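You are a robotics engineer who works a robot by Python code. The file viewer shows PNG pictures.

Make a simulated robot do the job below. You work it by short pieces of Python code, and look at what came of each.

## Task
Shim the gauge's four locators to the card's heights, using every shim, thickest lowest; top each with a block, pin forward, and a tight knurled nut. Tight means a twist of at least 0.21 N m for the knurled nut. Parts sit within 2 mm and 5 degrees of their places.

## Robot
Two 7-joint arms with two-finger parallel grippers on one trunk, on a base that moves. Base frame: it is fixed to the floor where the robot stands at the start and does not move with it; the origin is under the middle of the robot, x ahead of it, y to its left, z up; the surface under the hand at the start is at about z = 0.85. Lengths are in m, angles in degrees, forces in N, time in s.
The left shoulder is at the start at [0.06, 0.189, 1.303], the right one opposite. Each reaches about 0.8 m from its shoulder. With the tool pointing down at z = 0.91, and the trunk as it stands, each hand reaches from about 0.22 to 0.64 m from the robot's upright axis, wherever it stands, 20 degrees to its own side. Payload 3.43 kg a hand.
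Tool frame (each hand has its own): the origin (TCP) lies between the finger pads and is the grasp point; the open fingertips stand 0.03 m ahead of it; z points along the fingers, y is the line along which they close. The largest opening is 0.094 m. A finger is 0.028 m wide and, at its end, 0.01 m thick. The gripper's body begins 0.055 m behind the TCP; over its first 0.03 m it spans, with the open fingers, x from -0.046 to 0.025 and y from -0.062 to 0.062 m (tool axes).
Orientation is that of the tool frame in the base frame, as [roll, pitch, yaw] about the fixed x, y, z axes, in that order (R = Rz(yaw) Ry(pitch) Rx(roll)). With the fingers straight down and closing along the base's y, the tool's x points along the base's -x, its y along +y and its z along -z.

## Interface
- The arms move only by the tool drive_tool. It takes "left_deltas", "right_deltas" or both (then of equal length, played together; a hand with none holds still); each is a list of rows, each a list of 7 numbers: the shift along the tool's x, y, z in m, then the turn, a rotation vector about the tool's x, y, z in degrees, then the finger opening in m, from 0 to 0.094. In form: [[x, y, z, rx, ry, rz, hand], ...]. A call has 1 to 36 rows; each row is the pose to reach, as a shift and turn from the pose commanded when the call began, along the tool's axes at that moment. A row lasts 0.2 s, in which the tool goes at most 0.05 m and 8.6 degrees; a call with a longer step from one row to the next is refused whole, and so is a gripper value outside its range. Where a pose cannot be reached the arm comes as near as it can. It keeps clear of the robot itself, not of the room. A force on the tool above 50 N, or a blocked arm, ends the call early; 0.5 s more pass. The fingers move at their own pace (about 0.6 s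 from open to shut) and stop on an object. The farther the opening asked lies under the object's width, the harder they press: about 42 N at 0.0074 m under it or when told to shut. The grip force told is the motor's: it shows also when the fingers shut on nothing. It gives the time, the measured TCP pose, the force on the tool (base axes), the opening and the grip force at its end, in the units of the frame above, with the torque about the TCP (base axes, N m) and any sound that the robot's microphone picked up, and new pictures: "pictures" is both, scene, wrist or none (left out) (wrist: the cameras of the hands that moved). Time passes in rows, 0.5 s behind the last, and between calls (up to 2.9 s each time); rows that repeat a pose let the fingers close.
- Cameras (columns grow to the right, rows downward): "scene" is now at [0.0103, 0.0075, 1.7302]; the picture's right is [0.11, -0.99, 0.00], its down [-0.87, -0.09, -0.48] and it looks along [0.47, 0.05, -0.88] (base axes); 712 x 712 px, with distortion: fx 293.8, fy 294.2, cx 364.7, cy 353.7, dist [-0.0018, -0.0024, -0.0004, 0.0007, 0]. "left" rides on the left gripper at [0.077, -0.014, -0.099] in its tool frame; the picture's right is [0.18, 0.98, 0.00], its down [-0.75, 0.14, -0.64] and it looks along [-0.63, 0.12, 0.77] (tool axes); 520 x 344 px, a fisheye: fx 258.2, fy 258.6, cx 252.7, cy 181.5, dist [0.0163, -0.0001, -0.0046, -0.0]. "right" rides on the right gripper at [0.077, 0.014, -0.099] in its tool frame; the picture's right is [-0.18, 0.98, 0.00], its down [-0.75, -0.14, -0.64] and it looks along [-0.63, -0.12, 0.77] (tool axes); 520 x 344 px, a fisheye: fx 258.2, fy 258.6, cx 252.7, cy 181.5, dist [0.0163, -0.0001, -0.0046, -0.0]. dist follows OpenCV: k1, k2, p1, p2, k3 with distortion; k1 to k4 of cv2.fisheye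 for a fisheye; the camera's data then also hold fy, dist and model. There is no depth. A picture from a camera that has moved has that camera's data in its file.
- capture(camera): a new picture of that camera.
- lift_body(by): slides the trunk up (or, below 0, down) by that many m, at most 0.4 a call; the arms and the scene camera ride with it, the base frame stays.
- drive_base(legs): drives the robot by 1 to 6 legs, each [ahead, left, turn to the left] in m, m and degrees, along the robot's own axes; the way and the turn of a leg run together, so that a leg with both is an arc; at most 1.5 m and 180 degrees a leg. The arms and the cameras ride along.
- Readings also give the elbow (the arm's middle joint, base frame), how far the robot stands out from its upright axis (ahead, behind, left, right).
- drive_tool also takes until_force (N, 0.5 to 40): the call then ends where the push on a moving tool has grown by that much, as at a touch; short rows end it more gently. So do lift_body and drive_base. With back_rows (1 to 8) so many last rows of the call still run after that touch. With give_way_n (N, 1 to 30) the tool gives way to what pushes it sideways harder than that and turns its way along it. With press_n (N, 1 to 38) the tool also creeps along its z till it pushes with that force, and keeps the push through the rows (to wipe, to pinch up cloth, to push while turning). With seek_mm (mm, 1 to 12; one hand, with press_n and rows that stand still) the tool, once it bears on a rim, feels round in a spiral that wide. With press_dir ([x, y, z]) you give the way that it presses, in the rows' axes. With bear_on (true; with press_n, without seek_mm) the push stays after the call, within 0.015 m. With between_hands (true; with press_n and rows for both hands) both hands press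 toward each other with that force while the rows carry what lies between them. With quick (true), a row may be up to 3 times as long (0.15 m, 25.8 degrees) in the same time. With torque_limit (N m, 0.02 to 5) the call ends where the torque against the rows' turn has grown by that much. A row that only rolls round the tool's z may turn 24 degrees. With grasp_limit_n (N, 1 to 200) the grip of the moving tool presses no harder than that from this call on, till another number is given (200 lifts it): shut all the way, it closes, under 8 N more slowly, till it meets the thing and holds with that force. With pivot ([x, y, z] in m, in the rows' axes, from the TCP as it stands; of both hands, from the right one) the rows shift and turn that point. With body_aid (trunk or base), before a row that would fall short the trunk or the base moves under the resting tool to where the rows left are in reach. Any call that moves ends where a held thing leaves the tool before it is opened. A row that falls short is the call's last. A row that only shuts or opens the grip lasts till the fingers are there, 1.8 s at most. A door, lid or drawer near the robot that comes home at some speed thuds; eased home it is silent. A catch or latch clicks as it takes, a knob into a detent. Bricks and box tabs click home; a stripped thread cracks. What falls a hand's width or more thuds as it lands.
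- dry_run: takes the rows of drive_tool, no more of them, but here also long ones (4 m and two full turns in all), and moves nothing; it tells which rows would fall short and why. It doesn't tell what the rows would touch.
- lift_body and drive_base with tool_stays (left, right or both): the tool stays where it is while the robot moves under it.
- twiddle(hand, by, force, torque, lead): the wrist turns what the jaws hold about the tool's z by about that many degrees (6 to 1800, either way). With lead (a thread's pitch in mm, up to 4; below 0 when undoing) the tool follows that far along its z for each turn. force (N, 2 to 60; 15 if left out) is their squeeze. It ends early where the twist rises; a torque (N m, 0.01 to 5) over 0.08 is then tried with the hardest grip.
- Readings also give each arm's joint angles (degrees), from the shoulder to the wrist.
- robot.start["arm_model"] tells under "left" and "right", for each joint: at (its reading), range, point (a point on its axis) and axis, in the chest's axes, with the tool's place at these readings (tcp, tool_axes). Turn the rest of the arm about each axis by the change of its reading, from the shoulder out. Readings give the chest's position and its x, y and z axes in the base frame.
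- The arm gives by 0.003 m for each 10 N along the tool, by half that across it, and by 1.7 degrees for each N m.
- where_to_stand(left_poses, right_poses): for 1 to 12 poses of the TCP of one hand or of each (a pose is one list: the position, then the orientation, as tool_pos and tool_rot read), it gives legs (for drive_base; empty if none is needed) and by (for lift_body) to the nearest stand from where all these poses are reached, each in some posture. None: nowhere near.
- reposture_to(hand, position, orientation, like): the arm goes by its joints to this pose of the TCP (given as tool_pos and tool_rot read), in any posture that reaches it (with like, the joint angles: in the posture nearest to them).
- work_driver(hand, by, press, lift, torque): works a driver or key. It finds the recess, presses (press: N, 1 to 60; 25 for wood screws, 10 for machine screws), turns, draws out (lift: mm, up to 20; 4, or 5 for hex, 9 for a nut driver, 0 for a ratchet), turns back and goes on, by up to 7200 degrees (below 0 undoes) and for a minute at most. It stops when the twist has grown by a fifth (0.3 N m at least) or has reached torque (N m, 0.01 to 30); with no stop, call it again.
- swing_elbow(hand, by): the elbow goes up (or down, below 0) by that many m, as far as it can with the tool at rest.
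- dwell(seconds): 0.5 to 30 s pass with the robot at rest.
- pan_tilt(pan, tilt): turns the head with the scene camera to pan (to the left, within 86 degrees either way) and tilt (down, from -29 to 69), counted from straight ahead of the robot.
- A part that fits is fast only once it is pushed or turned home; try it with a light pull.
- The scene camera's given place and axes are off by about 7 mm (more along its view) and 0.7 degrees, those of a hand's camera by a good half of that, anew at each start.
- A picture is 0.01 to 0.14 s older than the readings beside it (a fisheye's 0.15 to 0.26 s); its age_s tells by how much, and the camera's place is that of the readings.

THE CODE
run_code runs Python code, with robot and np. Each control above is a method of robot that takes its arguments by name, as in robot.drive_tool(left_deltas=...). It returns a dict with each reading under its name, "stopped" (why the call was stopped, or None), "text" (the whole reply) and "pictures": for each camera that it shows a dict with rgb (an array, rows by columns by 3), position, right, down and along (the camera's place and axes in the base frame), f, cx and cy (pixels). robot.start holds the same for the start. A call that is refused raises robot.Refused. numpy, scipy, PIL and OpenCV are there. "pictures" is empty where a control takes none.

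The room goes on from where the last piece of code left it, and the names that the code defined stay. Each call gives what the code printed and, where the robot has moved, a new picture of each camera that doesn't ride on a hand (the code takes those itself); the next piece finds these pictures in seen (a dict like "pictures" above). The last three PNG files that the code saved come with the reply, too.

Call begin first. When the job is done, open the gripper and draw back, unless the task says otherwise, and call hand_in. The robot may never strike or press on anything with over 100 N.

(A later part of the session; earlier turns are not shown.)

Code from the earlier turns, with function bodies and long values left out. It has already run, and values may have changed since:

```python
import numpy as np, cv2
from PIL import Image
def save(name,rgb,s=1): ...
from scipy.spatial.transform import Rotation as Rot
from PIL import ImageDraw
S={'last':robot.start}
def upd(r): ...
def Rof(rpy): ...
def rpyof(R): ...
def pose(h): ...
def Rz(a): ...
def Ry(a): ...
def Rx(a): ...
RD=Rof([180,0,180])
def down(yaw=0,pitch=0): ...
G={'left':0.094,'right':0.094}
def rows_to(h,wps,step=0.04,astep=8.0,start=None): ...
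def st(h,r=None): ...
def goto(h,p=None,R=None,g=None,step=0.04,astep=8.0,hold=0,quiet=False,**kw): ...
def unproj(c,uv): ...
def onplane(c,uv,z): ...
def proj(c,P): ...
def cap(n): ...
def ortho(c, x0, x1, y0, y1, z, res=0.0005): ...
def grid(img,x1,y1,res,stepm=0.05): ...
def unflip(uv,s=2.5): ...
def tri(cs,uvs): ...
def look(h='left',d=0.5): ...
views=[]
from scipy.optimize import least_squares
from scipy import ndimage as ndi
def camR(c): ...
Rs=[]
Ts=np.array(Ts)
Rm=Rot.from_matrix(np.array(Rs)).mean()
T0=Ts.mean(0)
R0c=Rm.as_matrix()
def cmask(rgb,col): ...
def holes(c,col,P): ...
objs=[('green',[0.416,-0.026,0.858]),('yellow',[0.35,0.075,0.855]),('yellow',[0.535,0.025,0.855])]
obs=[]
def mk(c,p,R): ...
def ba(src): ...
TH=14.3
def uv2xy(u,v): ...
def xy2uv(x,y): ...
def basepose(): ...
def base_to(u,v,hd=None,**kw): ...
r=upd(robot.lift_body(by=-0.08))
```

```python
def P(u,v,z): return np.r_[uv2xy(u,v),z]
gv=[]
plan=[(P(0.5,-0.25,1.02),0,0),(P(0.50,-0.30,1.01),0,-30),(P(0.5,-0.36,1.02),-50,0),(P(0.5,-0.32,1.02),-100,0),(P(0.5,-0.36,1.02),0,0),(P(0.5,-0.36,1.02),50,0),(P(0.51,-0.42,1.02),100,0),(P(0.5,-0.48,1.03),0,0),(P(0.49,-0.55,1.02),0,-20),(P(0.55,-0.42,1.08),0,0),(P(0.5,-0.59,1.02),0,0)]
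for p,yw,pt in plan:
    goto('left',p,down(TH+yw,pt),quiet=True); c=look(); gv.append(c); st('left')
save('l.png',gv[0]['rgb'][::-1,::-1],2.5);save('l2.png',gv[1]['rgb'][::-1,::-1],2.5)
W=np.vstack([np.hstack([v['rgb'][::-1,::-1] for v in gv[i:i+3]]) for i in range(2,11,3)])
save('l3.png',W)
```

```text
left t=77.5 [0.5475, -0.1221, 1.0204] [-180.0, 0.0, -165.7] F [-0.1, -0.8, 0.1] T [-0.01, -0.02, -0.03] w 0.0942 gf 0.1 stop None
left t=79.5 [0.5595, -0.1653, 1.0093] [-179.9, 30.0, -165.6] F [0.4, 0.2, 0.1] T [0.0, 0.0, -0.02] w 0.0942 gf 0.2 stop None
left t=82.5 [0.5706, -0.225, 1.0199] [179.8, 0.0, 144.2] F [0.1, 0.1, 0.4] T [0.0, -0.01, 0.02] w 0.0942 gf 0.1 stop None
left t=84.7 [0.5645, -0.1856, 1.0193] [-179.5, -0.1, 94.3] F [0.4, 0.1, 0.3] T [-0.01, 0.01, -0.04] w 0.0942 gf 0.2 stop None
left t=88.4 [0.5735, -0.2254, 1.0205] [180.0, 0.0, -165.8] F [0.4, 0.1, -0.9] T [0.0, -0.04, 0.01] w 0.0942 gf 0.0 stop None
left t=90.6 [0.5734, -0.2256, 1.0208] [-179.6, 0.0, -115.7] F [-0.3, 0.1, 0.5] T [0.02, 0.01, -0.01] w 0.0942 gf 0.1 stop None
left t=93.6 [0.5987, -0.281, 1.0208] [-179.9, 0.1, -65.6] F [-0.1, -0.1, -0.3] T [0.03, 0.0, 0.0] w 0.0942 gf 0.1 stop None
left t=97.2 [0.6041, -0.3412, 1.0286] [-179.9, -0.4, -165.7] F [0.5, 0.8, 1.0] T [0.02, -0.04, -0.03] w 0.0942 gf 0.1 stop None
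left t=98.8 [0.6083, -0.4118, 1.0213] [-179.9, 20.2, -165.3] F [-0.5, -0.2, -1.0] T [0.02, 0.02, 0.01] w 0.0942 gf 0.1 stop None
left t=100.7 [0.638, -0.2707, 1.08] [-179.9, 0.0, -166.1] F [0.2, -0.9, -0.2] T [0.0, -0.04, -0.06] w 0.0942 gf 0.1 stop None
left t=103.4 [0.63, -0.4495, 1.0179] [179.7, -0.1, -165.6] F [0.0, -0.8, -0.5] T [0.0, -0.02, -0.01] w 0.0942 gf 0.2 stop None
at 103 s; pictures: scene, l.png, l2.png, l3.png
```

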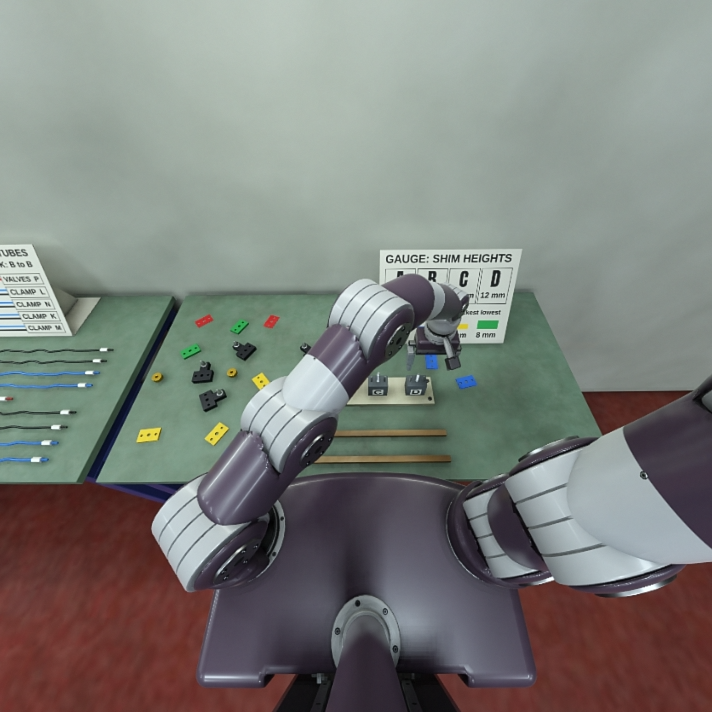

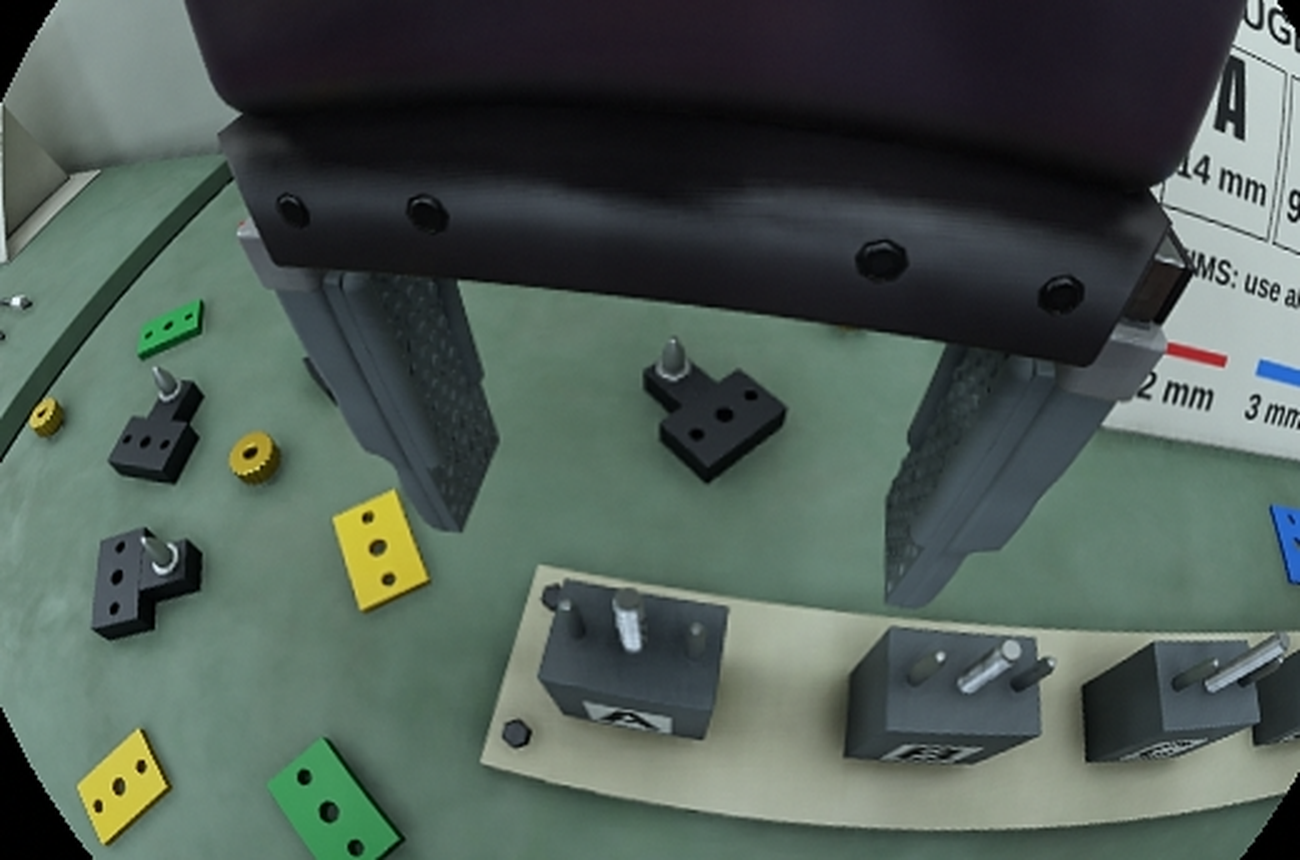

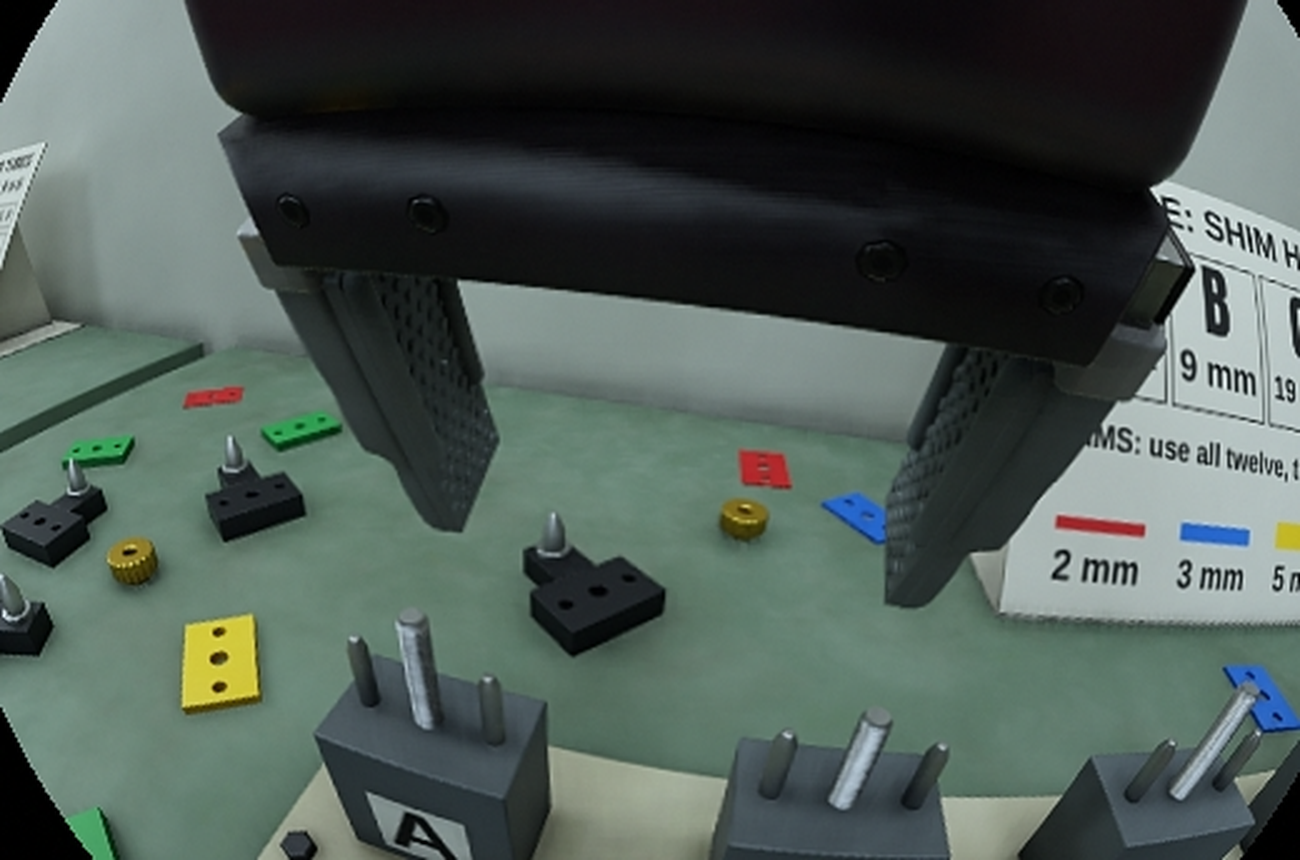

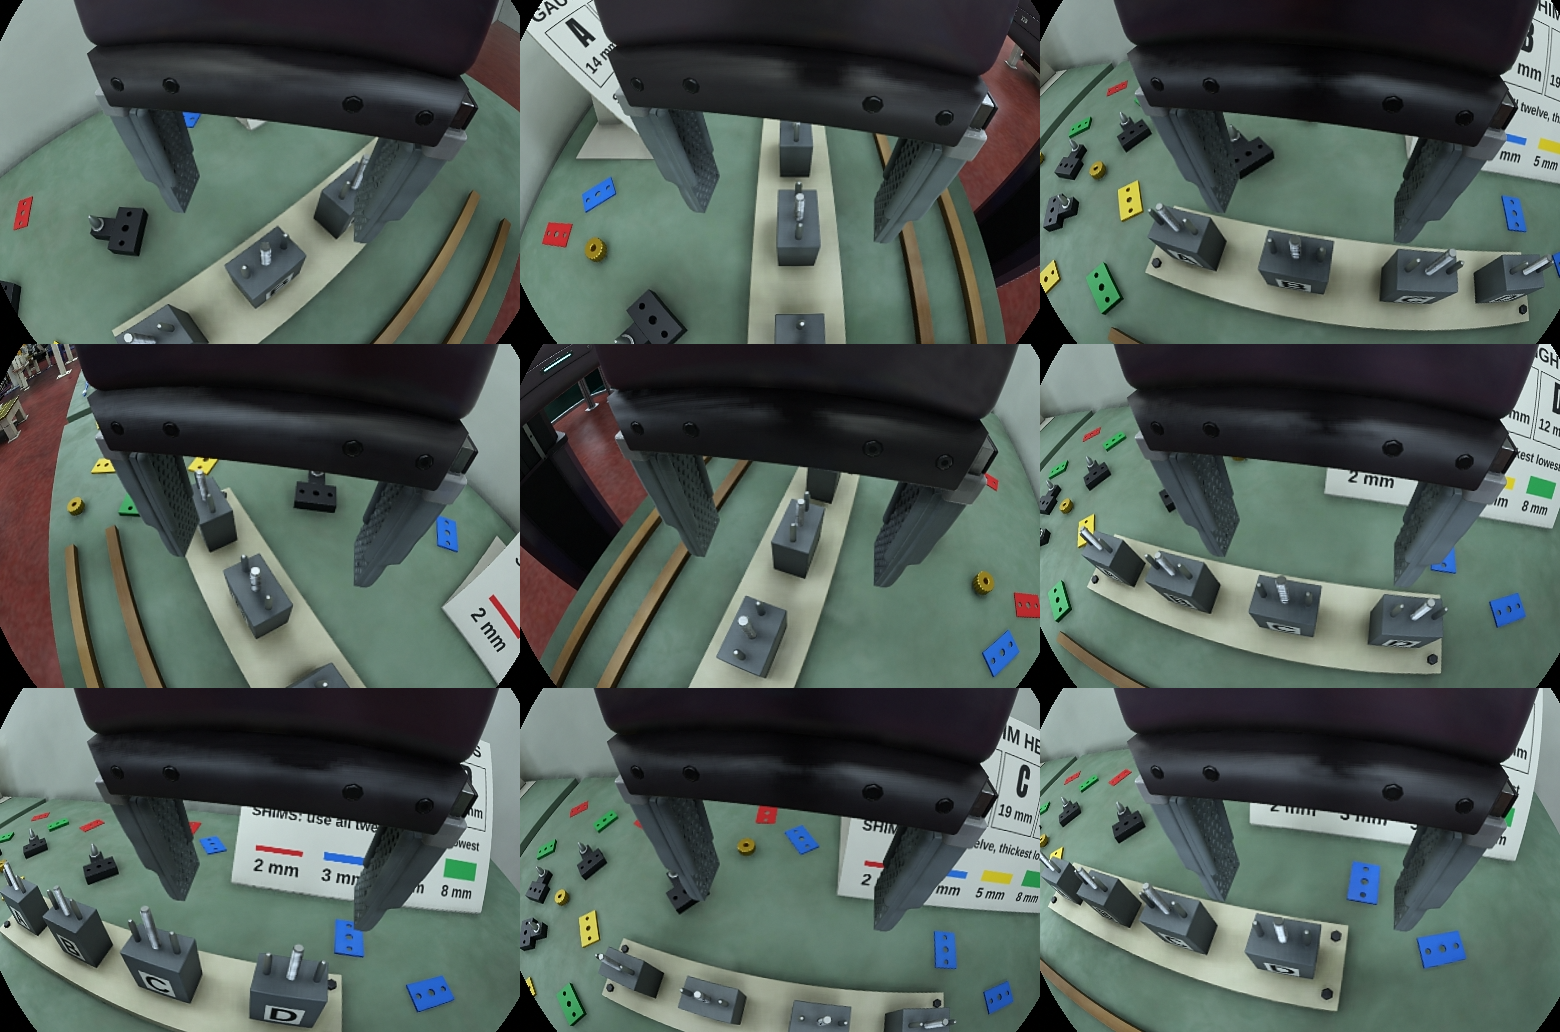

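```python
def rawpose(c):
    # mean of the two noisy sources, as a nominal camera pose
    p,R=c['tool']; pa,Ra=p+R@T0,R@R0c; pb,Rb=np.array(c['position']),camR(c)
    return (pa+pb)/2, Rot.from_matrix([Ra,Rb]).mean().as_matrix()
CAL={'dt':np.array([3.5,4.8,3.0])*1e-3,'dr':np.radians([0.2,-0.2,0.0])}
def fix(c):
    p,R=rawpose(c); return mk(c,p+R@CAL['dt'],R@Rot.from_rotvec(CAL['dr']).as_matrix())
f0,f1=fix(gv[0]),fix(gv[1])
for n,a,b in [('Astud',(628,597),(412,617)),('Adl',(565,605),(356,641)),('Adr',(697,627),(488,679)),('Afl',(539,677),(314,735)),('Afr',(714,709),(505,797)),('Abr',(729,606),(548,701)),('Bstud',(1010,650),(877,717)),('Bbl',(889,628),(740,739)),('Cstud',(1282,640),(1250,690)),('Cbl',(1155,642),(1092,757)),('bolt',(516,733),(298,845)),('pin',(673,338),(554,513)),('blkc',(724,414),(598,591))]:
    X,e=tri([f0,f1],[unflip(a),unflip(b)]); print(n,xy2uv(*X[:2]).round(4),X[2].round(4),e)
for n,a,z in [('plate fl',(481,763),0.865),('plate bl',(539,565),0.865),('A bottom fr',(705,739),0.865),('A bottom fl',(563,713),0.865),('B bottom fl',(845,758),0.865)]:
    X=onplane(f0,unflip(a),z)[0]; print(n,xy2uv(*X[:2]).round(4))
f=fix(gv[10])
for n,a in [('plate fr',(1338-1040,1011-688)),('plate br',(1348-1040,925-688))]:
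    X=onplane(f,unflip(a,1),0.865)[0]; print(n,xy2uv(*X[:2]).round(4))
```

```text
Astud [ 0.4924 -0.2408] 0.9577 [0.0006, 0.0006]
Adl [ 0.4923 -0.2216] 0.943 [0.0002, 0.0002]
Adr [ 0.4922 -0.26  ] 0.9441 [0.0008, 0.0008]
Afl [ 0.4742 -0.2143] 0.9209 [0.0007, 0.0007]
Afr [ 0.4745 -0.2692] 0.9223 [0.0006, 0.0006]
Abr [ 0.51  -0.269] 0.921 [0.0005, 0.0005]
Bstud [ 0.4923 -0.3503] 0.9537 [0.0007, 0.0007]
Bbl [ 0.5094 -0.323 ] 0.9211 [0.0006, 0.0006]
Cstud [ 0.4936 -0.4614] 0.9624 [0.0004, 0.0004]
Cbl [ 0.5105 -0.4338] 0.9208 [0.001, 0.001]
bolt [ 0.462  -0.1992] 0.8698 [0.0004, 0.0004]
pin [ 0.6591 -0.224 ] 0.89 [0.0007, 0.0007]
blkc [ 0.6338 -0.2548] 0.8665 [0.0008, 0.0008]
plate fl [ 0.4475 -0.188 ]
plate bl [ 0.5367 -0.1874]
A bottom fr [ 0.476  -0.2701]
A bottom fl [ 0.4755 -0.2142]
B bottom fl [ 0.4752 -0.3252]
plate fr [ 0.4501 -0.6268]
plate br [ 0.5401 -0.625 ]
at 103 s; pictures: none, as the robot has not moved
```

```python
from scipy.ndimage import map_coordinates
# static mask of the gripper body and the dark fisheye corners (unflipped picture)
mk_=np.ones((344,520),np.uint8)
poly=unflip([(165,-10),(200,110),(205,140),(228,240),(268,300),(470,295),(940,360),(1130,410),(1180,350),(1210,260),(1185,190),(1265,-10)])
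cv2.fillPoly(mk_,[poly.round().astype(np.int32)],0)
yy,xx=np.mgrid[:344,:520]; mk_[np.hypot(xx-252.7,yy-181.5)>268]=0; mk_[:3]=0;mk_[-3:]=0;mk_[:,:3]=0;mk_[:,-3:]=0
BODY=mk_>0
def hitbox(o,Pts,ctr,R,half,eps=0.0004):
    # does the segment from o to Pts pass through the box (shrunk by eps)?
    a=R.T@(o-ctr); d=(Pts-o)@R; h=np.array(half)-eps
    d=np.where(np.abs(d)<1e-12,1e-12,d)
    t1=(-h-a)/d;t2=(h-a)/d
    tn=np.minimum(t1,t2).max(1);tf=np.maximum(t1,t2).min(1)
    return (tn<tf)&(tn<1)&(tf>0)
def toolfromcam(f):
    Rc=camR(f); Rn=Rc@Rot.from_rotvec(CAL['dr']).as_matrix().T; pn=f['position']-Rn@CAL['dt']
    R=Rn@R0c.T; return pn-R@T0,R
def fingerboxes(f):
    p,R=toolfromcam(f); w=f.get('w',0.0942); out=[]
    for s in (1,-1):
        out.append((p+R@[0,s*(w/2+0.005),0.012],R,(0.0165,0.0075,0.020)))
        out.append((p+R@[0,s*(w/2+0.008),-0.024],R,(0.018,0.0115,0.036)))
    return out
def visible(f,Pts,boxes):
    ok=np.ones(len(Pts),bool)
    for b in boxes+fingerboxes(f): ok&=~hitbox(f['position'],Pts,*b)
    uv=proj(f,Pts); i=np.clip(uv.round().astype(int),0,[519,343])
    return ok&BODY[i[:,1],i[:,0]]
def samp(img,uv):
    sh=uv.shape[:-1]; q=uv.reshape(-1,2)
    return np.stack([map_coordinates(img[...,k],[q[:,1],q[:,0]],order=1,mode='nearest') for k in range(3)],-1).reshape(*sh,3)
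def edges(f,Pts,Tan,rng=3.0,thr=8):
    if 'sm' not in f: f['sm']=cv2.GaussianBlur(f['rgb'].astype(np.float32),(0,0),0.6)
    uv=proj(f,Pts); t=proj(f,Pts+Tan*1e-4)-uv; t/=np.linalg.norm(t,axis=1,keepdims=True)+1e-12
    n=np.stack([-t[:,1],t[:,0]],1); s=np.arange(-rng-0.75,rng+0.751,0.25)
    q=uv[:,None]+n[:,None]*s[None,:,None]
    I=(samp(f['sm'],q)+samp(f['sm'],q+t[:,None]*0.8)+samp(f['sm'],q-t[:,None]*0.8))/3
    g=np.linalg.norm(I[:,4:]-I[:,:-4],axis=2); ss=s[2:-2]
    loc=np.zeros_like(g,bool); loc[:,1:-1]=(g[:,1:-1]>=g[:,:-2])&(g[:,1:-1]>g[:,2:])
    sc=np.where(loc,g*np.exp(-0.5*(ss/(rng*0.8))**2),0); k=np.clip(sc.argmax(1),1,len(ss)-2); ar=np.arange(len(k))
    gm=g[ar,k]; ok=(sc.max(1)>0)&(gm>thr)
    w=np.clip(g-0.6*gm[:,None],0,None)*(np.abs(ss[None]-ss[k][:,None])<=1.01)
    off=(w*ss).sum(1)/(w.sum(1)+1e-9)
    return uv+n*off[:,None],n,ok,gm
def line(a,b,n,m=0.1):
    a=np.array(a,float);b=np.array(b,float);t=np.linspace(m,1-m,n)[:,None]
    return a+(b-a)*t,np.tile((b-a)/np.linalg.norm(b-a),(n,1))
def circ(c,r,n):
    a=np.arange(n)*2*np.pi/n
    return np.array(c)+r*np.stack([np.cos(a),np.sin(a),0*a],1),np.stack([-np.sin(a),np.cos(a),0*a],1)
def cat(L): return np.concatenate([l[0] for l in L]),np.concatenate([l[1] for l in L])
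def rect(cx,cy,hx,hy,z,nx,ny,m=0.1):
    c=[(cx-hx,cy-hy,z),(cx+hx,cy-hy,z),(cx+hx,cy+hy,z),(cx-hx,cy+hy,z)]
    return [line(c[0],c[1],nx,m),line(c[1],c[2],ny,m),line(c[2],c[3],nx,m),line(c[3],c[0],ny,m)]
# gauge frame: origin mid-way between B and C at riser-top level, x away from the robot, y left
GD=dict(pitch=0.110,hx=0.018,hy=0.0275,H=0.055,px=0.045,py=0.22,pc=0.0,lab=0.0145,labz=-0.028)
def gauge_model(D):
    L=rect(D['pc'],0,D['px'],D['py'],-D['H'],8,50,0.03)
    for k in range(4):
        y=(1.5-k)*D['pitch']
        L+=rect(0,y,D['hx'],D['hy'],0,6,9)+rect(0,y,D['hx'],D['hy'],-D['H'],5,8)
        for sx in(1,-1):
            for sy in(1,-1): L.append(line((sx*D['hx'],y+sy*D['hy'],0),(sx*D['hx'],y+sy*D['hy'],-D['H']),6,0.12))
    return cat(L)
STUD=[0.037,0.032,0.042,0.035]
def gauge_boxes(o,R,D=None,stack=None):
    D=D or GD; B=[]
    for k in range(4):
        y=(1.5-k)*D['pitch']
        B.append((o+R@[0,y,-D['H']/2],R,(D['hx'],D['hy'],D['H']/2)))
        B.append((o+R@[0,y,STUD[k]/2+0.001],R,(0.006,0.006,STUD[k]/2+0.001)))
        for s in(1,-1): B.append((o+R@[0,y+s*0.019,0.0125],R,(0.0045,0.0045,0.0125)))
    return B
def overlay(f,PL,name=None,s=2.5,crop=None,extra=None):
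    im=Image.fromarray(np.ascontiguousarray(f['rgb'][::-1,::-1])).resize((int(520*s),int(344*s)),Image.BICUBIC); d=ImageDraw.Draw(im)
    for Pts,col in PL:
        uv=proj(f,Pts) if Pts.shape[1]==3 else Pts
        for u,v in uv:
            x=(519-u+.5)*s-.5;y=(343-v+.5)*s-.5; d.ellipse([x-1,y-1,x+1,y+1],fill=col)
    if crop: im=im.crop([int(k*s) for k in crop])
    if name: im.save(name)
    return im
def perturb(f,x):
    R=camR(f); return mk(f,f['position']+x[:3],Rot.from_rotvec(x[3:6]).as_matrix()@R)
GP=np.r_[uv2xy(0.4932,-0.4058),0.921,TH+0.2]
def gframe(g=None):
    g=GP if g is None else g; return np.array(g[:3]),Rz(g[3])
def locate(f,rngs=(6,4,2.5,1.8),extra=[],g=None,sig=(0.003,0.006)):
    # refine the camera's pose against the gauge model
    o,R=gframe(g); M,T=gauge_model(GD); M=o+M@R.T;T=T@R.T; B=gauge_boxes(o,R)+extra; x=np.zeros(6)
    for rng in rngs:
        fc=perturb(f,x); v=visible(fc,M,B); e,n,ok,gm=edges(fc,M[v],T[v],rng); f['sm']=fc['sm']
        Mv=M[v][ok];e=e[ok];n=n[ok]
        def res(x): return np.r_[((proj(perturb(f,x),Mv)-e)*n).sum(1),0.3*x[:3]/sig[0],0.3*x[3:]/sig[1]]
        s=least_squares(res,x,loss='cauchy',f_scale=max(0.3,rng/6),x_scale=1e-3); x=s.x
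    r=s.fun[:-6]
    return perturb(f,x),dict(x=x,n=len(r),med=np.median(np.abs(r)),Mv=Mv,e=e,nn=n,idx=np.where(v)[0][ok])
gl=[]
for c in gv:
    fc,inf=locate(fix(c)); gl.append((fc,inf)); print((inf['x'][:3]*1000).round(2),np.degrees(inf['x'][3:]).round(2),inf['n'],inf['med'].round(2))
overlay(gl[0][0],[(gl[0][1]['Mv'],'red'),(gl[0][1]['e'],'cyan')],'l.png',5,(180,200,460,344))
overlay(gl[8][0],[(gl[8][1]['Mv'],'red'),(gl[8][1]['e'],'cyan')],'l2.png',4,(20,180,380,344))
```

```text
[-0.5   0.44  1.22] [ 0.17 -0.02 -0.09] 239 0.11
[-0.63 -2.08  0.93] [ 0.46 -0.23  0.05] 96 0.17
[-1.82 -2.69  0.72] [ 0.56 -0.32  0.01] 176 0.15
[-1.74 -2.28  2.56] [ 0.45 -0.42 -0.04] 154 0.14
[-0.97 -0.51  0.49] [ 0.17 -0.06 -0.04] 304 0.13
[-0.73 -0.96  1.24] [-0.09 -0.07 -0.02] 162 0.13
[-0.62  2.22  1.03] [-0.62  0.31  0.06] 195 0.22
[-2.23 -0.97  1.22] [ 0.02 -0.09 -0.14] 321 0.17
[-0.51 -0.11  0.57] [ 0.08 -0.06 -0.12] 240 0.15
[-0.55 -2.44  0.49] [ 0.37 -0.09 -0.07] 217 0.16
[-0.74 -1.26  0.36] [ 0.16  0.01 -0.09] 310 0.19
at 103 s; pictures: l.png, l2.png
```

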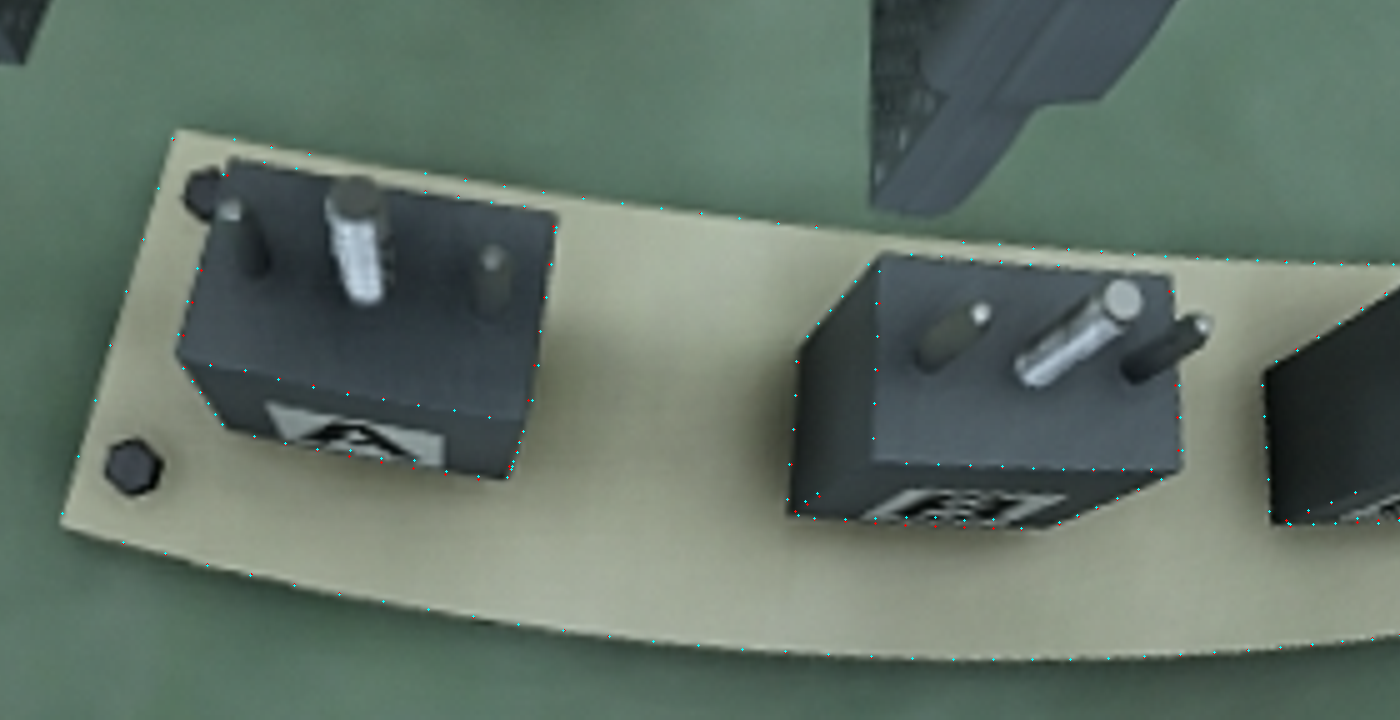

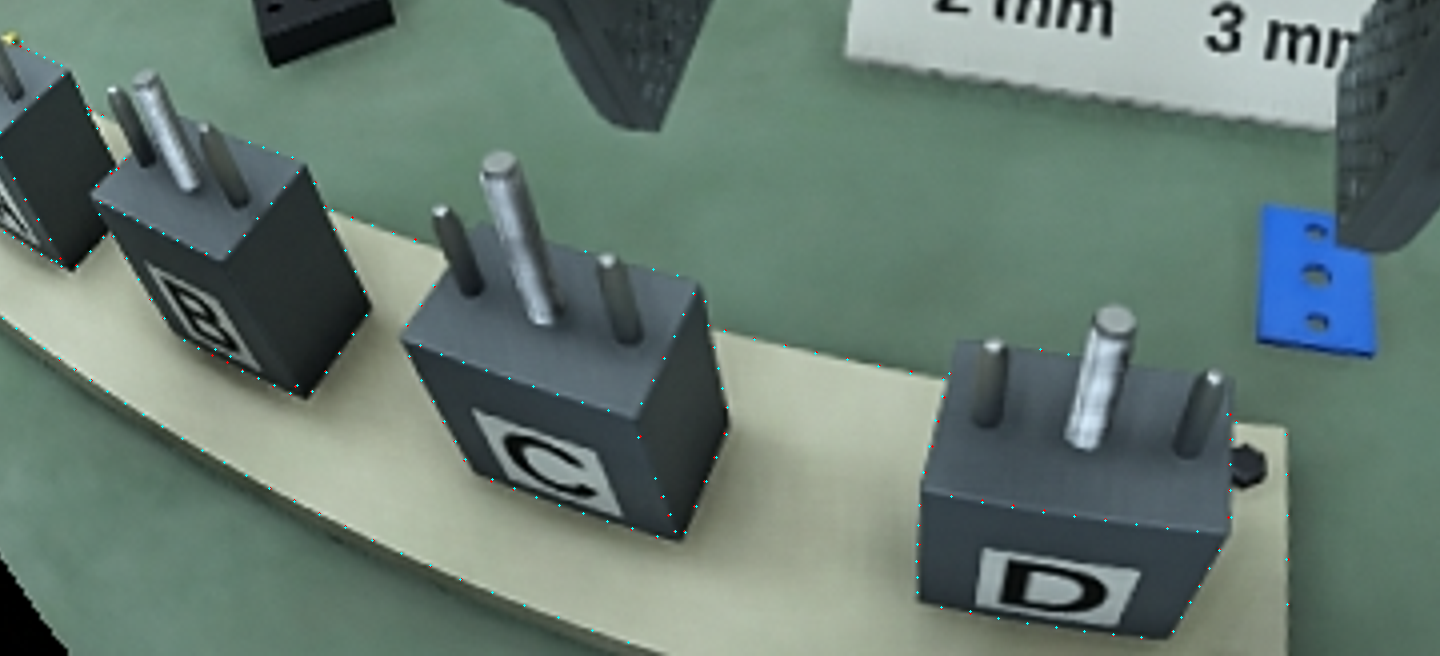

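```python
SD=dict(hx=0.018,hy=0.030,rc=0.0047,rd=0.0036,d=0.019)
def shim_model(D):  # top face; x across, y along the holes
    return cat(rect(0,0,D['hx'],D['hy'],0,8,14,0.08)+[circ((0,0,0),D['rc'],14),circ((0,D['d'],0),D['rd'],12),circ((0,-D['d'],0),D['rd'],12)])
sh0=[[0.4255,-0.0247,0.858,-17.0],[0.3565,0.0795,0.855,73.6],[0.5405,0.0313,0.855,-35]]
def place(M,q): return np.array(q[:3])+M@Rz(q[3]).T
gk=['hx','hy','H','px','py','pc']; sk=['hx','hy','rc','rd','d']
allv=gv+views
def unpack(x):
    cal=x[:6]; g=np.r_[x[6:9],np.degrees(x[9])]; D=dict(GD); D.update(zip(gk,x[10:16])); Ds=dict(zip(sk,x[16:21]))
    zt=x[21]; sh=[[x[22+3*i],x[23+3*i],zt+t,np.degrees(x[24+3*i])] for i,t in enumerate((0.008,0.005,0.005))]
    return cal,g,D,Ds,sh,x[31:].reshape(-1,6)
raws=[rawpose(c) for c in allv]
def camof(i,cal,e):
    p,R=raws[i]; return perturb(mk(allv[i],p+R@cal[:3],R@Rot.from_rotvec(cal[3:]).as_matrix()),e)
def models(g,D,Ds,sh):
    Mg,Tg=gauge_model(D); Ms,Tt=shim_model(Ds)
    return (place(Mg,g),Tg@Rz(g[3]).T),(np.concatenate([place(Ms,q) for q in sh]),np.concatenate([Tt@Rz(q[3]).T for q in sh]))
x=np.r_[CAL['dt'],CAL['dr'],GP[:3],np.radians(GP[3]),[GD[k] for k in gk],[SD[k] for k in sk],0.850,np.concatenate([[q[0],q[1],np.radians(q[3])] for q in sh0]),np.zeros(6*len(allv))]
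for i,(fc,inf) in enumerate(gl): x[31+6*i:37+6*i]=inf['x']
from scipy.sparse import lil_matrix
for it,rng in enumerate((3,2.2,1.6,1.6)):
    cal,g,D,Ds,sh,E=unpack(x); mg,ms=models(g,D,Ds,sh); meas=[]
    for i in range(len(allv)):
        f=camof(i,cal,E[i]); M,T=mg if i<len(gv) else ms
        v=visible(f,M,gauge_boxes(*gframe(g),D)); e,n,ok,gm=edges(f,M[v],T[v],rng,thr=8 if i<len(gv) else 20); meas.append((np.where(v)[0][ok],e[ok],n[ok]))
    def res(x):
        cal,g,D,Ds,sh,E=unpack(x); mg,ms=models(g,D,Ds,sh); out=[]
        for i,(idx,e,n) in enumerate(meas):
            M=(mg if i<len(gv) else ms)[0]; r=((proj(camof(i,cal,E[i]),M[idx])-e)*n).sum(1)
            r=np.sign(r)*0.4*np.sqrt(np.log1p((r/0.4)**2)); out.append(r/0.4); out.append(np.r_[E[i][:3]/0.0006,E[i][3:]/np.radians(0.08)])
        return np.concatenate(out)
    N=sum(len(m[0])+6 for m in meas); sp=lil_matrix((N,len(x)),dtype=int); k=0
    for i,m in enumerate(meas):
        sp[k:k+len(m[0])+6,:31]=1; sp[k:k+len(m[0])+6,31+6*i:37+6*i]=1; k+=len(m[0])+6
    from scipy.optimize._numdiff import approx_derivative
    jac=lambda x: approx_derivative(res,x,method='2-point',abs_step=1e-7,sparsity=sp).toarray()
    s=least_squares(res,x,jac=jac,x_scale=1e-3,max_nfev=15); x=s.x
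    cal,g,D,Ds,sh,E=unpack(x); print(it,N,np.sqrt(np.mean(s.fun**2)).round(3),(cal[:3]*1e3).round(2),np.degrees(cal[3:]).round(3))
cov=np.linalg.inv(s.jac.T@s.jac); print('sd',(np.sqrt(np.diag(cov))[:3]*1e3).round(2),np.degrees(np.sqrt(np.diag(cov))[3:6]).round(3))
print(g,xy2uv(*g[:2]),{k:round(v*1e3,2) for k,v in D.items()},{k:round(v*1e3,2) for k,v in Ds.items()},np.round(sh,4))
print(np.c_[E[:,:3]*1e3,np.degrees(E[:,3:])].round(2))
```

```text
0 4772 0.52 [2.45 5.19 4.69] [0.461 0.032 0.116]
1 4772 0.478 [2.45 5.2  4.72] [0.469 0.032 0.109]
2 4757 0.453 [2.45 5.14 4.72] [0.456 0.031 0.108]
3 4755 0.453 [2.45 5.13 4.72] [0.455 0.03  0.109]
sd [0.22 0.53 0.63] [0.034 0.061 0.067]
[ 0.57896908 -0.27096605  0.91982537 14.63044959] [ 0.4941018  -0.40557516] {'pitch': 110.0, 'hx': np.float64(17.81), 'hy': np.float64(27.78), 'H': np.float64(55.47), 'px': np.float64(44.7), 'py': np.float64(219.5), 'pc': np.float64(-0.26), 'lab': 14.5, 'labz': -28.0} {'hx': np.float64(17.99), 'hy': np.float64(27.99), 'rc': np.float64(4.6), 'rd': np.float64(3.45), 'd': np.float64(19.02)} [[ 4.25500e-01 -2.42000e-02  8.57700e-01 -1.71704e+01]
 [ 3.56800e-01  7.95000e-02  8.54700e-01  7.35339e+01]
 [ 5.39400e-01  3.15000e-02  8.54700e-01 -3.44294e+01]]
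[[ 0.08  1.1   0.48 -0.01  0.02 -0.01]
 [-0.21 -0.41  0.35  0.04 -0.   -0.04]
 [-0.17  0.03 -0.23  0.01 -0.02  0.03]
 [ 0.2  -0.29  0.42 -0.02 -0.04  0.03]
 [-0.08  0.38 -0.12 -0.04  0.01  0.03]
 [ 0.17 -0.92  0.05 -0.02 -0.02  0.04]
 [-0.35  0.21 -0.63 -0.06  0.18  0.09]
 [-0.77 -0.24  0.32 -0.09  0.03 -0.04]
 [ 0.35  0.54  0.02 -0.02  0.01 -0.08]
 [ 0.4  -0.36 -0.21  0.03 -0.03 -0.05]
 [ 0.42 -0.02 -0.45  0.02  0.04 -0.01]
 [ 0.11  0.28  0.78  0.03 -0.09  0.05]
 [-0.13 -0.31  0.21 -0.02  0.    0.02]
 [ 0.44 -0.36 -0.55 -0.01  0.01 -0.08]
 [-0.24 -0.05 -0.42 -0.01  0.04 -0.04]
 [-0.89  0.47 -0.11  0.02  0.06  0.03]
 [-0.01 -0.27  0.01 -0.01  0.03  0.03]
 [-0.48  0.05  0.9   0.02 -0.05 -0.  ]
 [ 0.34 -0.49 -0.02 -0.05 -0.    0.01]
 [ 0.13 -0.3  -0.18 -0.04 -0.04  0.02]
 [ 0.59  0.49 -0.43  0.02 -0.   -0.1 ]
 [ 0.06  0.3   0.32  0.    0.05  0.04]
 [ 0.36 -0.39 -0.38 -0.05 -0.06 -0.03]
 [-0.22  0.62 -0.12  0.02 -0.02  0.06]]
at 103 s; pictures: none, as the robot has not moved
```

```python
CAL['dt'],CAL['dr']=cal[:3].copy(),cal[3:].copy(); GD.update({k:float(v) for k,v in D.items()}); SD.update({k:float(v) for k,v in Ds.items()}); GP=g.copy(); ZT=0.8497
TH=14.63
TK={'red':0.002,'blue':0.003,'yellow':0.005,'green':0.008}
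def look(h='left',d=0.5):
    upd(robot.dwell(seconds=d)); c=cap(h); c['w']=S['last'][h+'_gripper_width']; return fix(c)
def wrap(a,m=360): return (a+m/2)%m-m/2
def yawof(R): return np.degrees(np.arctan2(-R[1,0],-R[0,0]))
def rough_shim(f,col,xy,rad=0.07):
    res=0.0005; z=ZT+TK[col]*0.7
    o=ortho(f,xy[0]-rad,xy[0]+rad,xy[1]-rad,xy[1]+rad,z,res); m=ndi.binary_fill_holes(ndi.binary_opening(cmask(o,col),iterations=2))
    lab,n=ndi.label(m); best=None
    for i in range(1,n+1):
        mm=lab==i
        if mm.sum()*res*res<0.0012: continue
        r,cc=np.nonzero(mm); pts=np.stack([xy[0]+rad-r*res,xy[1]+rad-cc*res],1)
        (cx,cy),(a,b),ang=cv2.minAreaRect((pts*1000).astype(np.float32))
        if a>b: ang+=90
        d=np.hypot(cx/1000-xy[0],cy/1000-xy[1])
        if best is None or d<best[0]: best=(d,[cx/1000,cy/1000,ZT+TK[col],ang],(a,b))
    if best is None: raise RuntimeError('no %s shim seen'%col)
    return best[1]
def fit_obj(f,M,T,p0,R0,free,rngs=(4,2.5,1.6,1.4),boxes=[],thr=15,prior=None,fingers=True):
    # x: shift along and turn about the object's own axes
    x=np.zeros(6); free=np.array(free)
    def ps(x): return p0+R0@x[:3],R0@Rot.from_rotvec(x[3:]).as_matrix()
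    for rng in rngs:
        p,R=ps(x); Mw=p+M@R.T; v=visible(f,Mw,boxes(p,R) if callable(boxes) else boxes); e,n,ok,gm=edges(f,Mw[v],(T@R.T)[v],rng,thr)
        Mv=M[v][ok];e=e[ok];n=n[ok]
        def res(y):
            z=x.copy(); z[free]=y; p,R=ps(z); r=((proj(f,p+Mv@R.T)-e)*n).sum(1)
            return r if prior is None else np.r_[r,0.3*y/np.array(prior)[free]]
        s=least_squares(res,x[free],loss='cauchy',f_scale=max(0.3,rng/6),x_scale=1e-3); x[free]=s.x
    p,R=ps(x); return p,R,dict(n=len(Mv),med=float(np.median(np.abs(s.fun[:len(Mv)]))),Mv=p+Mv@R.T,e=e,x=x)
def find_shim(f,col,xy,yawpref):
    q=rough_shim(f,col,xy); q[3]=yawpref+wrap(q[3]-yawpref,180)
    M,T=shim_model(SD); p,R,inf=fit_obj(f,M,T,np.array(q[:3]),Rz(q[3]),[0,1,2,5],prior=[.01,.01,.002,1,1,.2])
    return p,np.degrees(np.arctan2(R[1,0],R[0,0])),inf
def nudge(dp=(0,0,0),dR=None,g=None,step=0.02,astep=6,hold=0,quiet=True,**kw):
    # a move relative to the commanded pose, given in base axes
    p0,R0=pose('left'); return goto('left',p0+np.array(dp),R0 if dR is None else dR@R0,g,step,astep,hold,quiet,**kw)
def footprint(f,p,yaw,w,name,z=ZT,rad=0.09):
    res=0.00025; im=Image.fromarray(ortho(f,p[0]-rad,p[0]+rad,p[1]-rad,p[1]+rad,z,res)); d=ImageDraw.Draw(im)
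    for s in(1,-1):
        q=np.array([[a,s*b,0] for a,b in[(-.014,w/2),(.014,w/2),(.014,w/2+.011),(-.014,w/2+.011)]])@Rz(yaw).T
        d.polygon([((rad-k[1])/res,(rad-k[0])/res) for k in q],outline='white')
    im.save(name)
def hover_shim(col,xy,yawpref,zs=(0.97,0.905),w=0.07):
    yaw=yawpref; xy=np.array(xy[:2])
    for z in zs:
        goto('left',np.r_[xy,z],down(yaw),g=0.094,quiet=True); f=look()
        p,yaw,inf=find_shim(f,col,xy,yaw); xy=p[:2]; tp,tR=toolfromcam(f)
        print(col,'at',p.round(4),round(yaw,2),'n',inf['n'],'med',round(inf['med'],2),'rel',((p-tp)*1e3).round(1),round(wrap(yaw-yawof(tR)),2))
    footprint(f,p,yaw,w,'fp.png'); overlay(f,[(inf['Mv'],'white')],'l.png',2)
    return f,p,yaw
goto('left',P(0.42,-0.45,1.04),down(TH),quiet=True)
goto('left',[0.4255,-0.0242,1.04],down(-17),quiet=True)
f,p,yaw=hover_shim('green',[0.4255,-0.0242],-17)
```

```text
green at [ 0.4255 -0.0236  0.8575] -17.17 n 73 med 0.09 rel [   2.9    0.9 -111. ] -0.14
green at [ 0.4249 -0.0243  0.8579] -17.33 n 76 med 0.13 rel [ -1.2   0.2 -46.1] 0.21
at 111 s; pictures: scene, fp.png, l.png
```

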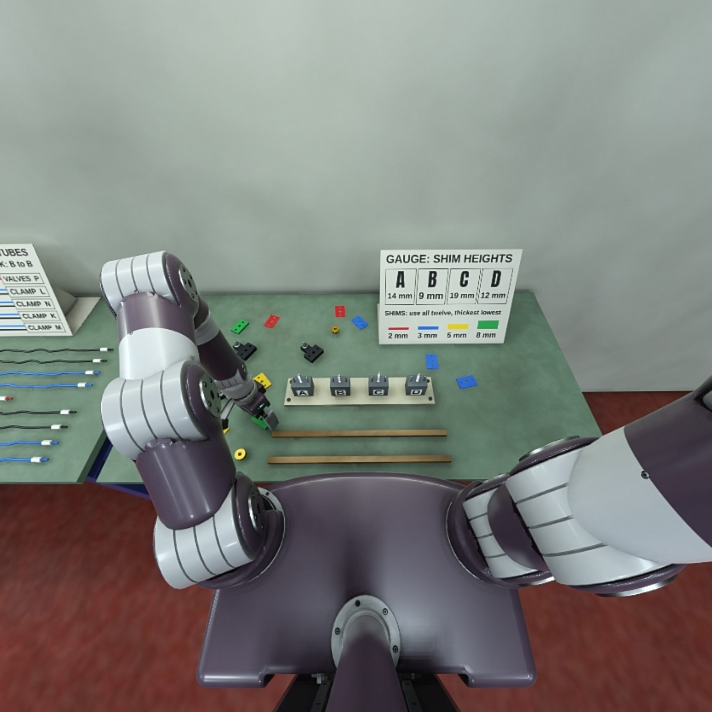

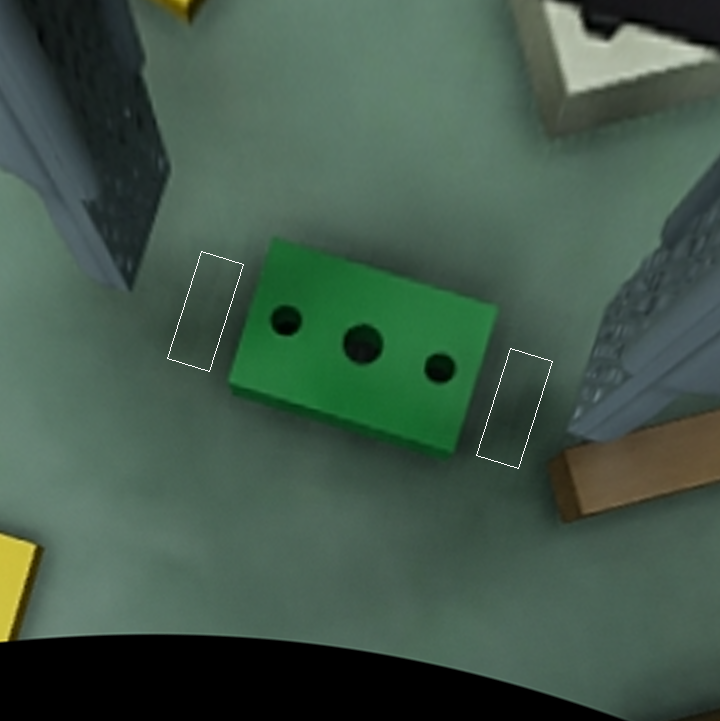

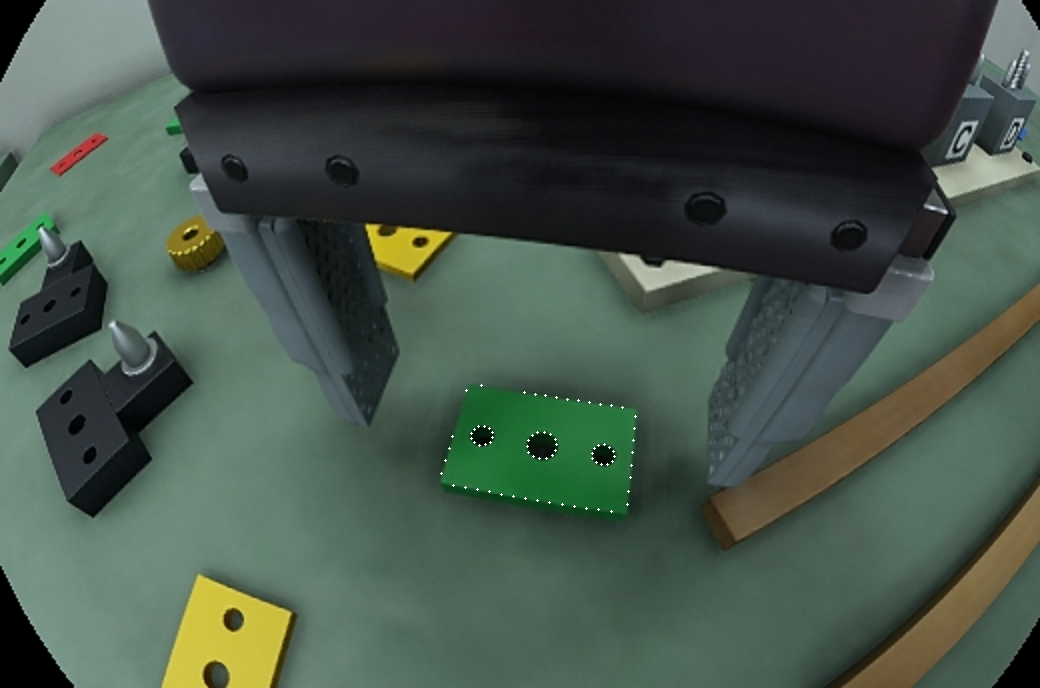

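```python
def align_to(f,p,yaw,w,dz=0.0,pitch=0):
    tp,tR=toolfromcam(f); d=p-tp; d[2]=dz
    return nudge(d,down(yaw,pitch)@tR.T,g=w,hold=1)
align_to(f,p,yaw,0.068,dz=0.886-toolfromcam(f)[0][2]); st('left')
r=nudge([0,0,-0.010],step=0.001,until_force=2.5,quiet=False); print(r['text'].split('right_tool_pos')[0][-200:])
r=upd(robot.dwell(seconds=0.5)); st('left'); print(r['left_mean force'])
f=look(); p2,y2,inf=find_shim(f,'green',p[:2],yaw); tp,tR=toolfromcam(f); print('rel',(tR.T@(p2-tp)*1e3).round(2),wrap(y2-yawof(tR)))
overlay(f,[(inf['Mv'],'white')],'l.png',4,(130,120,420,300))
```

```text
left t=111.5 [0.4248, -0.0257, 0.8841] [179.9, -0.1, 162.4] F [0.4, -0.2, 0.5] T [-0.01, -0.01, 0.01] w 0.068 gf 0.0 stop None
left t=113.6 [0.4242, -0.0249, 0.8798] [179.9, -0.1, 162.4] F [-0.1, 0.0, -0.6] T [-0.02, 0.04, 0.01] w 0.068 gf 0.1 stop stopped in row 8 (left hand): the force on the tool changed by as much as was asked; the commanded pose now lies on the row's line, as far along as the tool got
[-0.1, 0.0, -0.6]
left_torque: [-0.02, 0.04, 0.01]
left_gripper_width: 0.068
left_grasp_force: 0.1
left_joint angles: [19.7, 48.3, 20.4, 111.7, 1.3, -0.4, -53.0]
left_elbow: [0.3945, -0.0431, 1.3568]

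left t=114.1 [0.4242, -0.025, 0.8797] [179.9, -0.1, 162.4] F [0.2, 1.0, -0.3] T [-0.01, -0.01, -0.02] w 0.068 gf 0.1 stop None
[0.06, -0.16, 0.5]
rel [-1.12  1.07 22.35] 0.2608880883456095
at 115 s; pictures: scene, l.png
```

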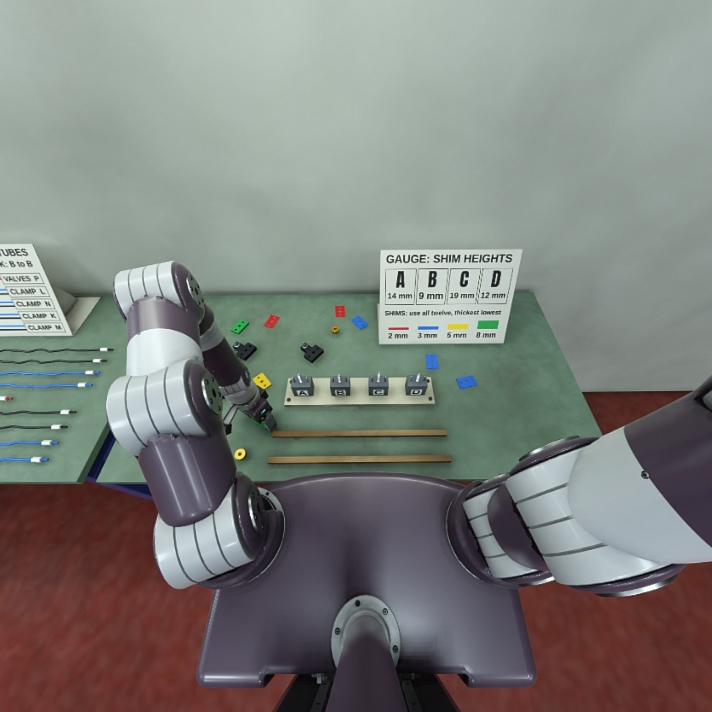

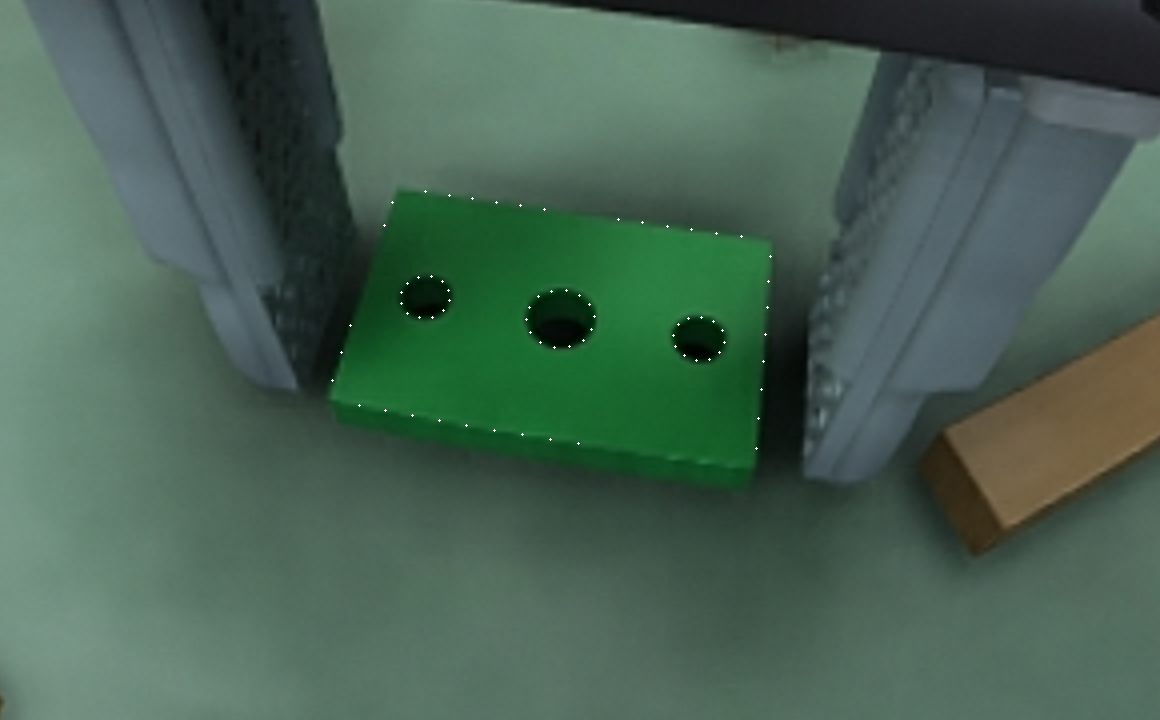

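```python
def grip(w=0.0,lim=25,n=3):
    G['left']=w
    r=upd(robot.drive_tool(left_deltas=[[0,0,0,0,0,0,w]]*n,grasp_limit_n=lim)); st('left'); return r
def fingerboxes(f):
    p,R=toolfromcam(f); w=f.get('w',0.0942); out=[]
    for s in (1,-1):
        out.append((p+R@[0,s*(w/2+0.0048),0.012],R,(0.0155,0.0068,0.0195)))
        out.append((p+R@[0,s*(w/2+0.008),-0.024],R,(0.018,0.0105,0.036)))
    return out
HELD={}
def held_fit(f,M,T,p_t,R_t,free=(0,1,2,3,4,5),prior=(.003,.003,.002,.03,.03,.03),**kw):
    tp,tR=toolfromcam(f)
    p,R,inf=fit_obj(f,M,T,tp+tR@p_t,tR@R_t,list(free),prior=prior,**kw)
    return tR.T@(p-tp),tR.T@R,inf
def show_held(pt,Rt,inf):
    print('in hand',(pt*1e3).round(2),np.degrees(Rot.from_matrix(RD@Rt).as_rotvec()).round(2),'n',inf['n'],'med',round(inf['med'],2))
grip()
nudge([0,0,0.02],step=0.005); nudge([0,0,0.12],step=0.03); st('left')
f=look(); M,T=shim_model(SD)
pt,Rt,inf=held_fit(f,M,T,np.array([0,0,0.030-0.008]),RD.T); show_held(pt,Rt,inf)
overlay(f,[(inf['Mv'],'white')],'l.png',4,(130,120,420,300))
```

```text
left t=116.0 [0.4243, -0.025, 0.8797] [180.0, -0.2, 162.8] F [-0.6, 2.0, 2.3] T [0.12, 0.04, 0.0] w 0.0553 gf 21.8 stop None
left t=118.7 [0.4245, -0.027, 1.0198] [-179.9, -0.2, 162.8] F [0.4, -0.1, -1.1] T [0.0, 0.0, -0.02] w 0.0553 gf 22.0 stop None
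in hand [-1.2   0.42 22.75] [ 0.65 -0.19  0.31] n 47 med 0.16
at 119 s; pictures: scene, l.png
```

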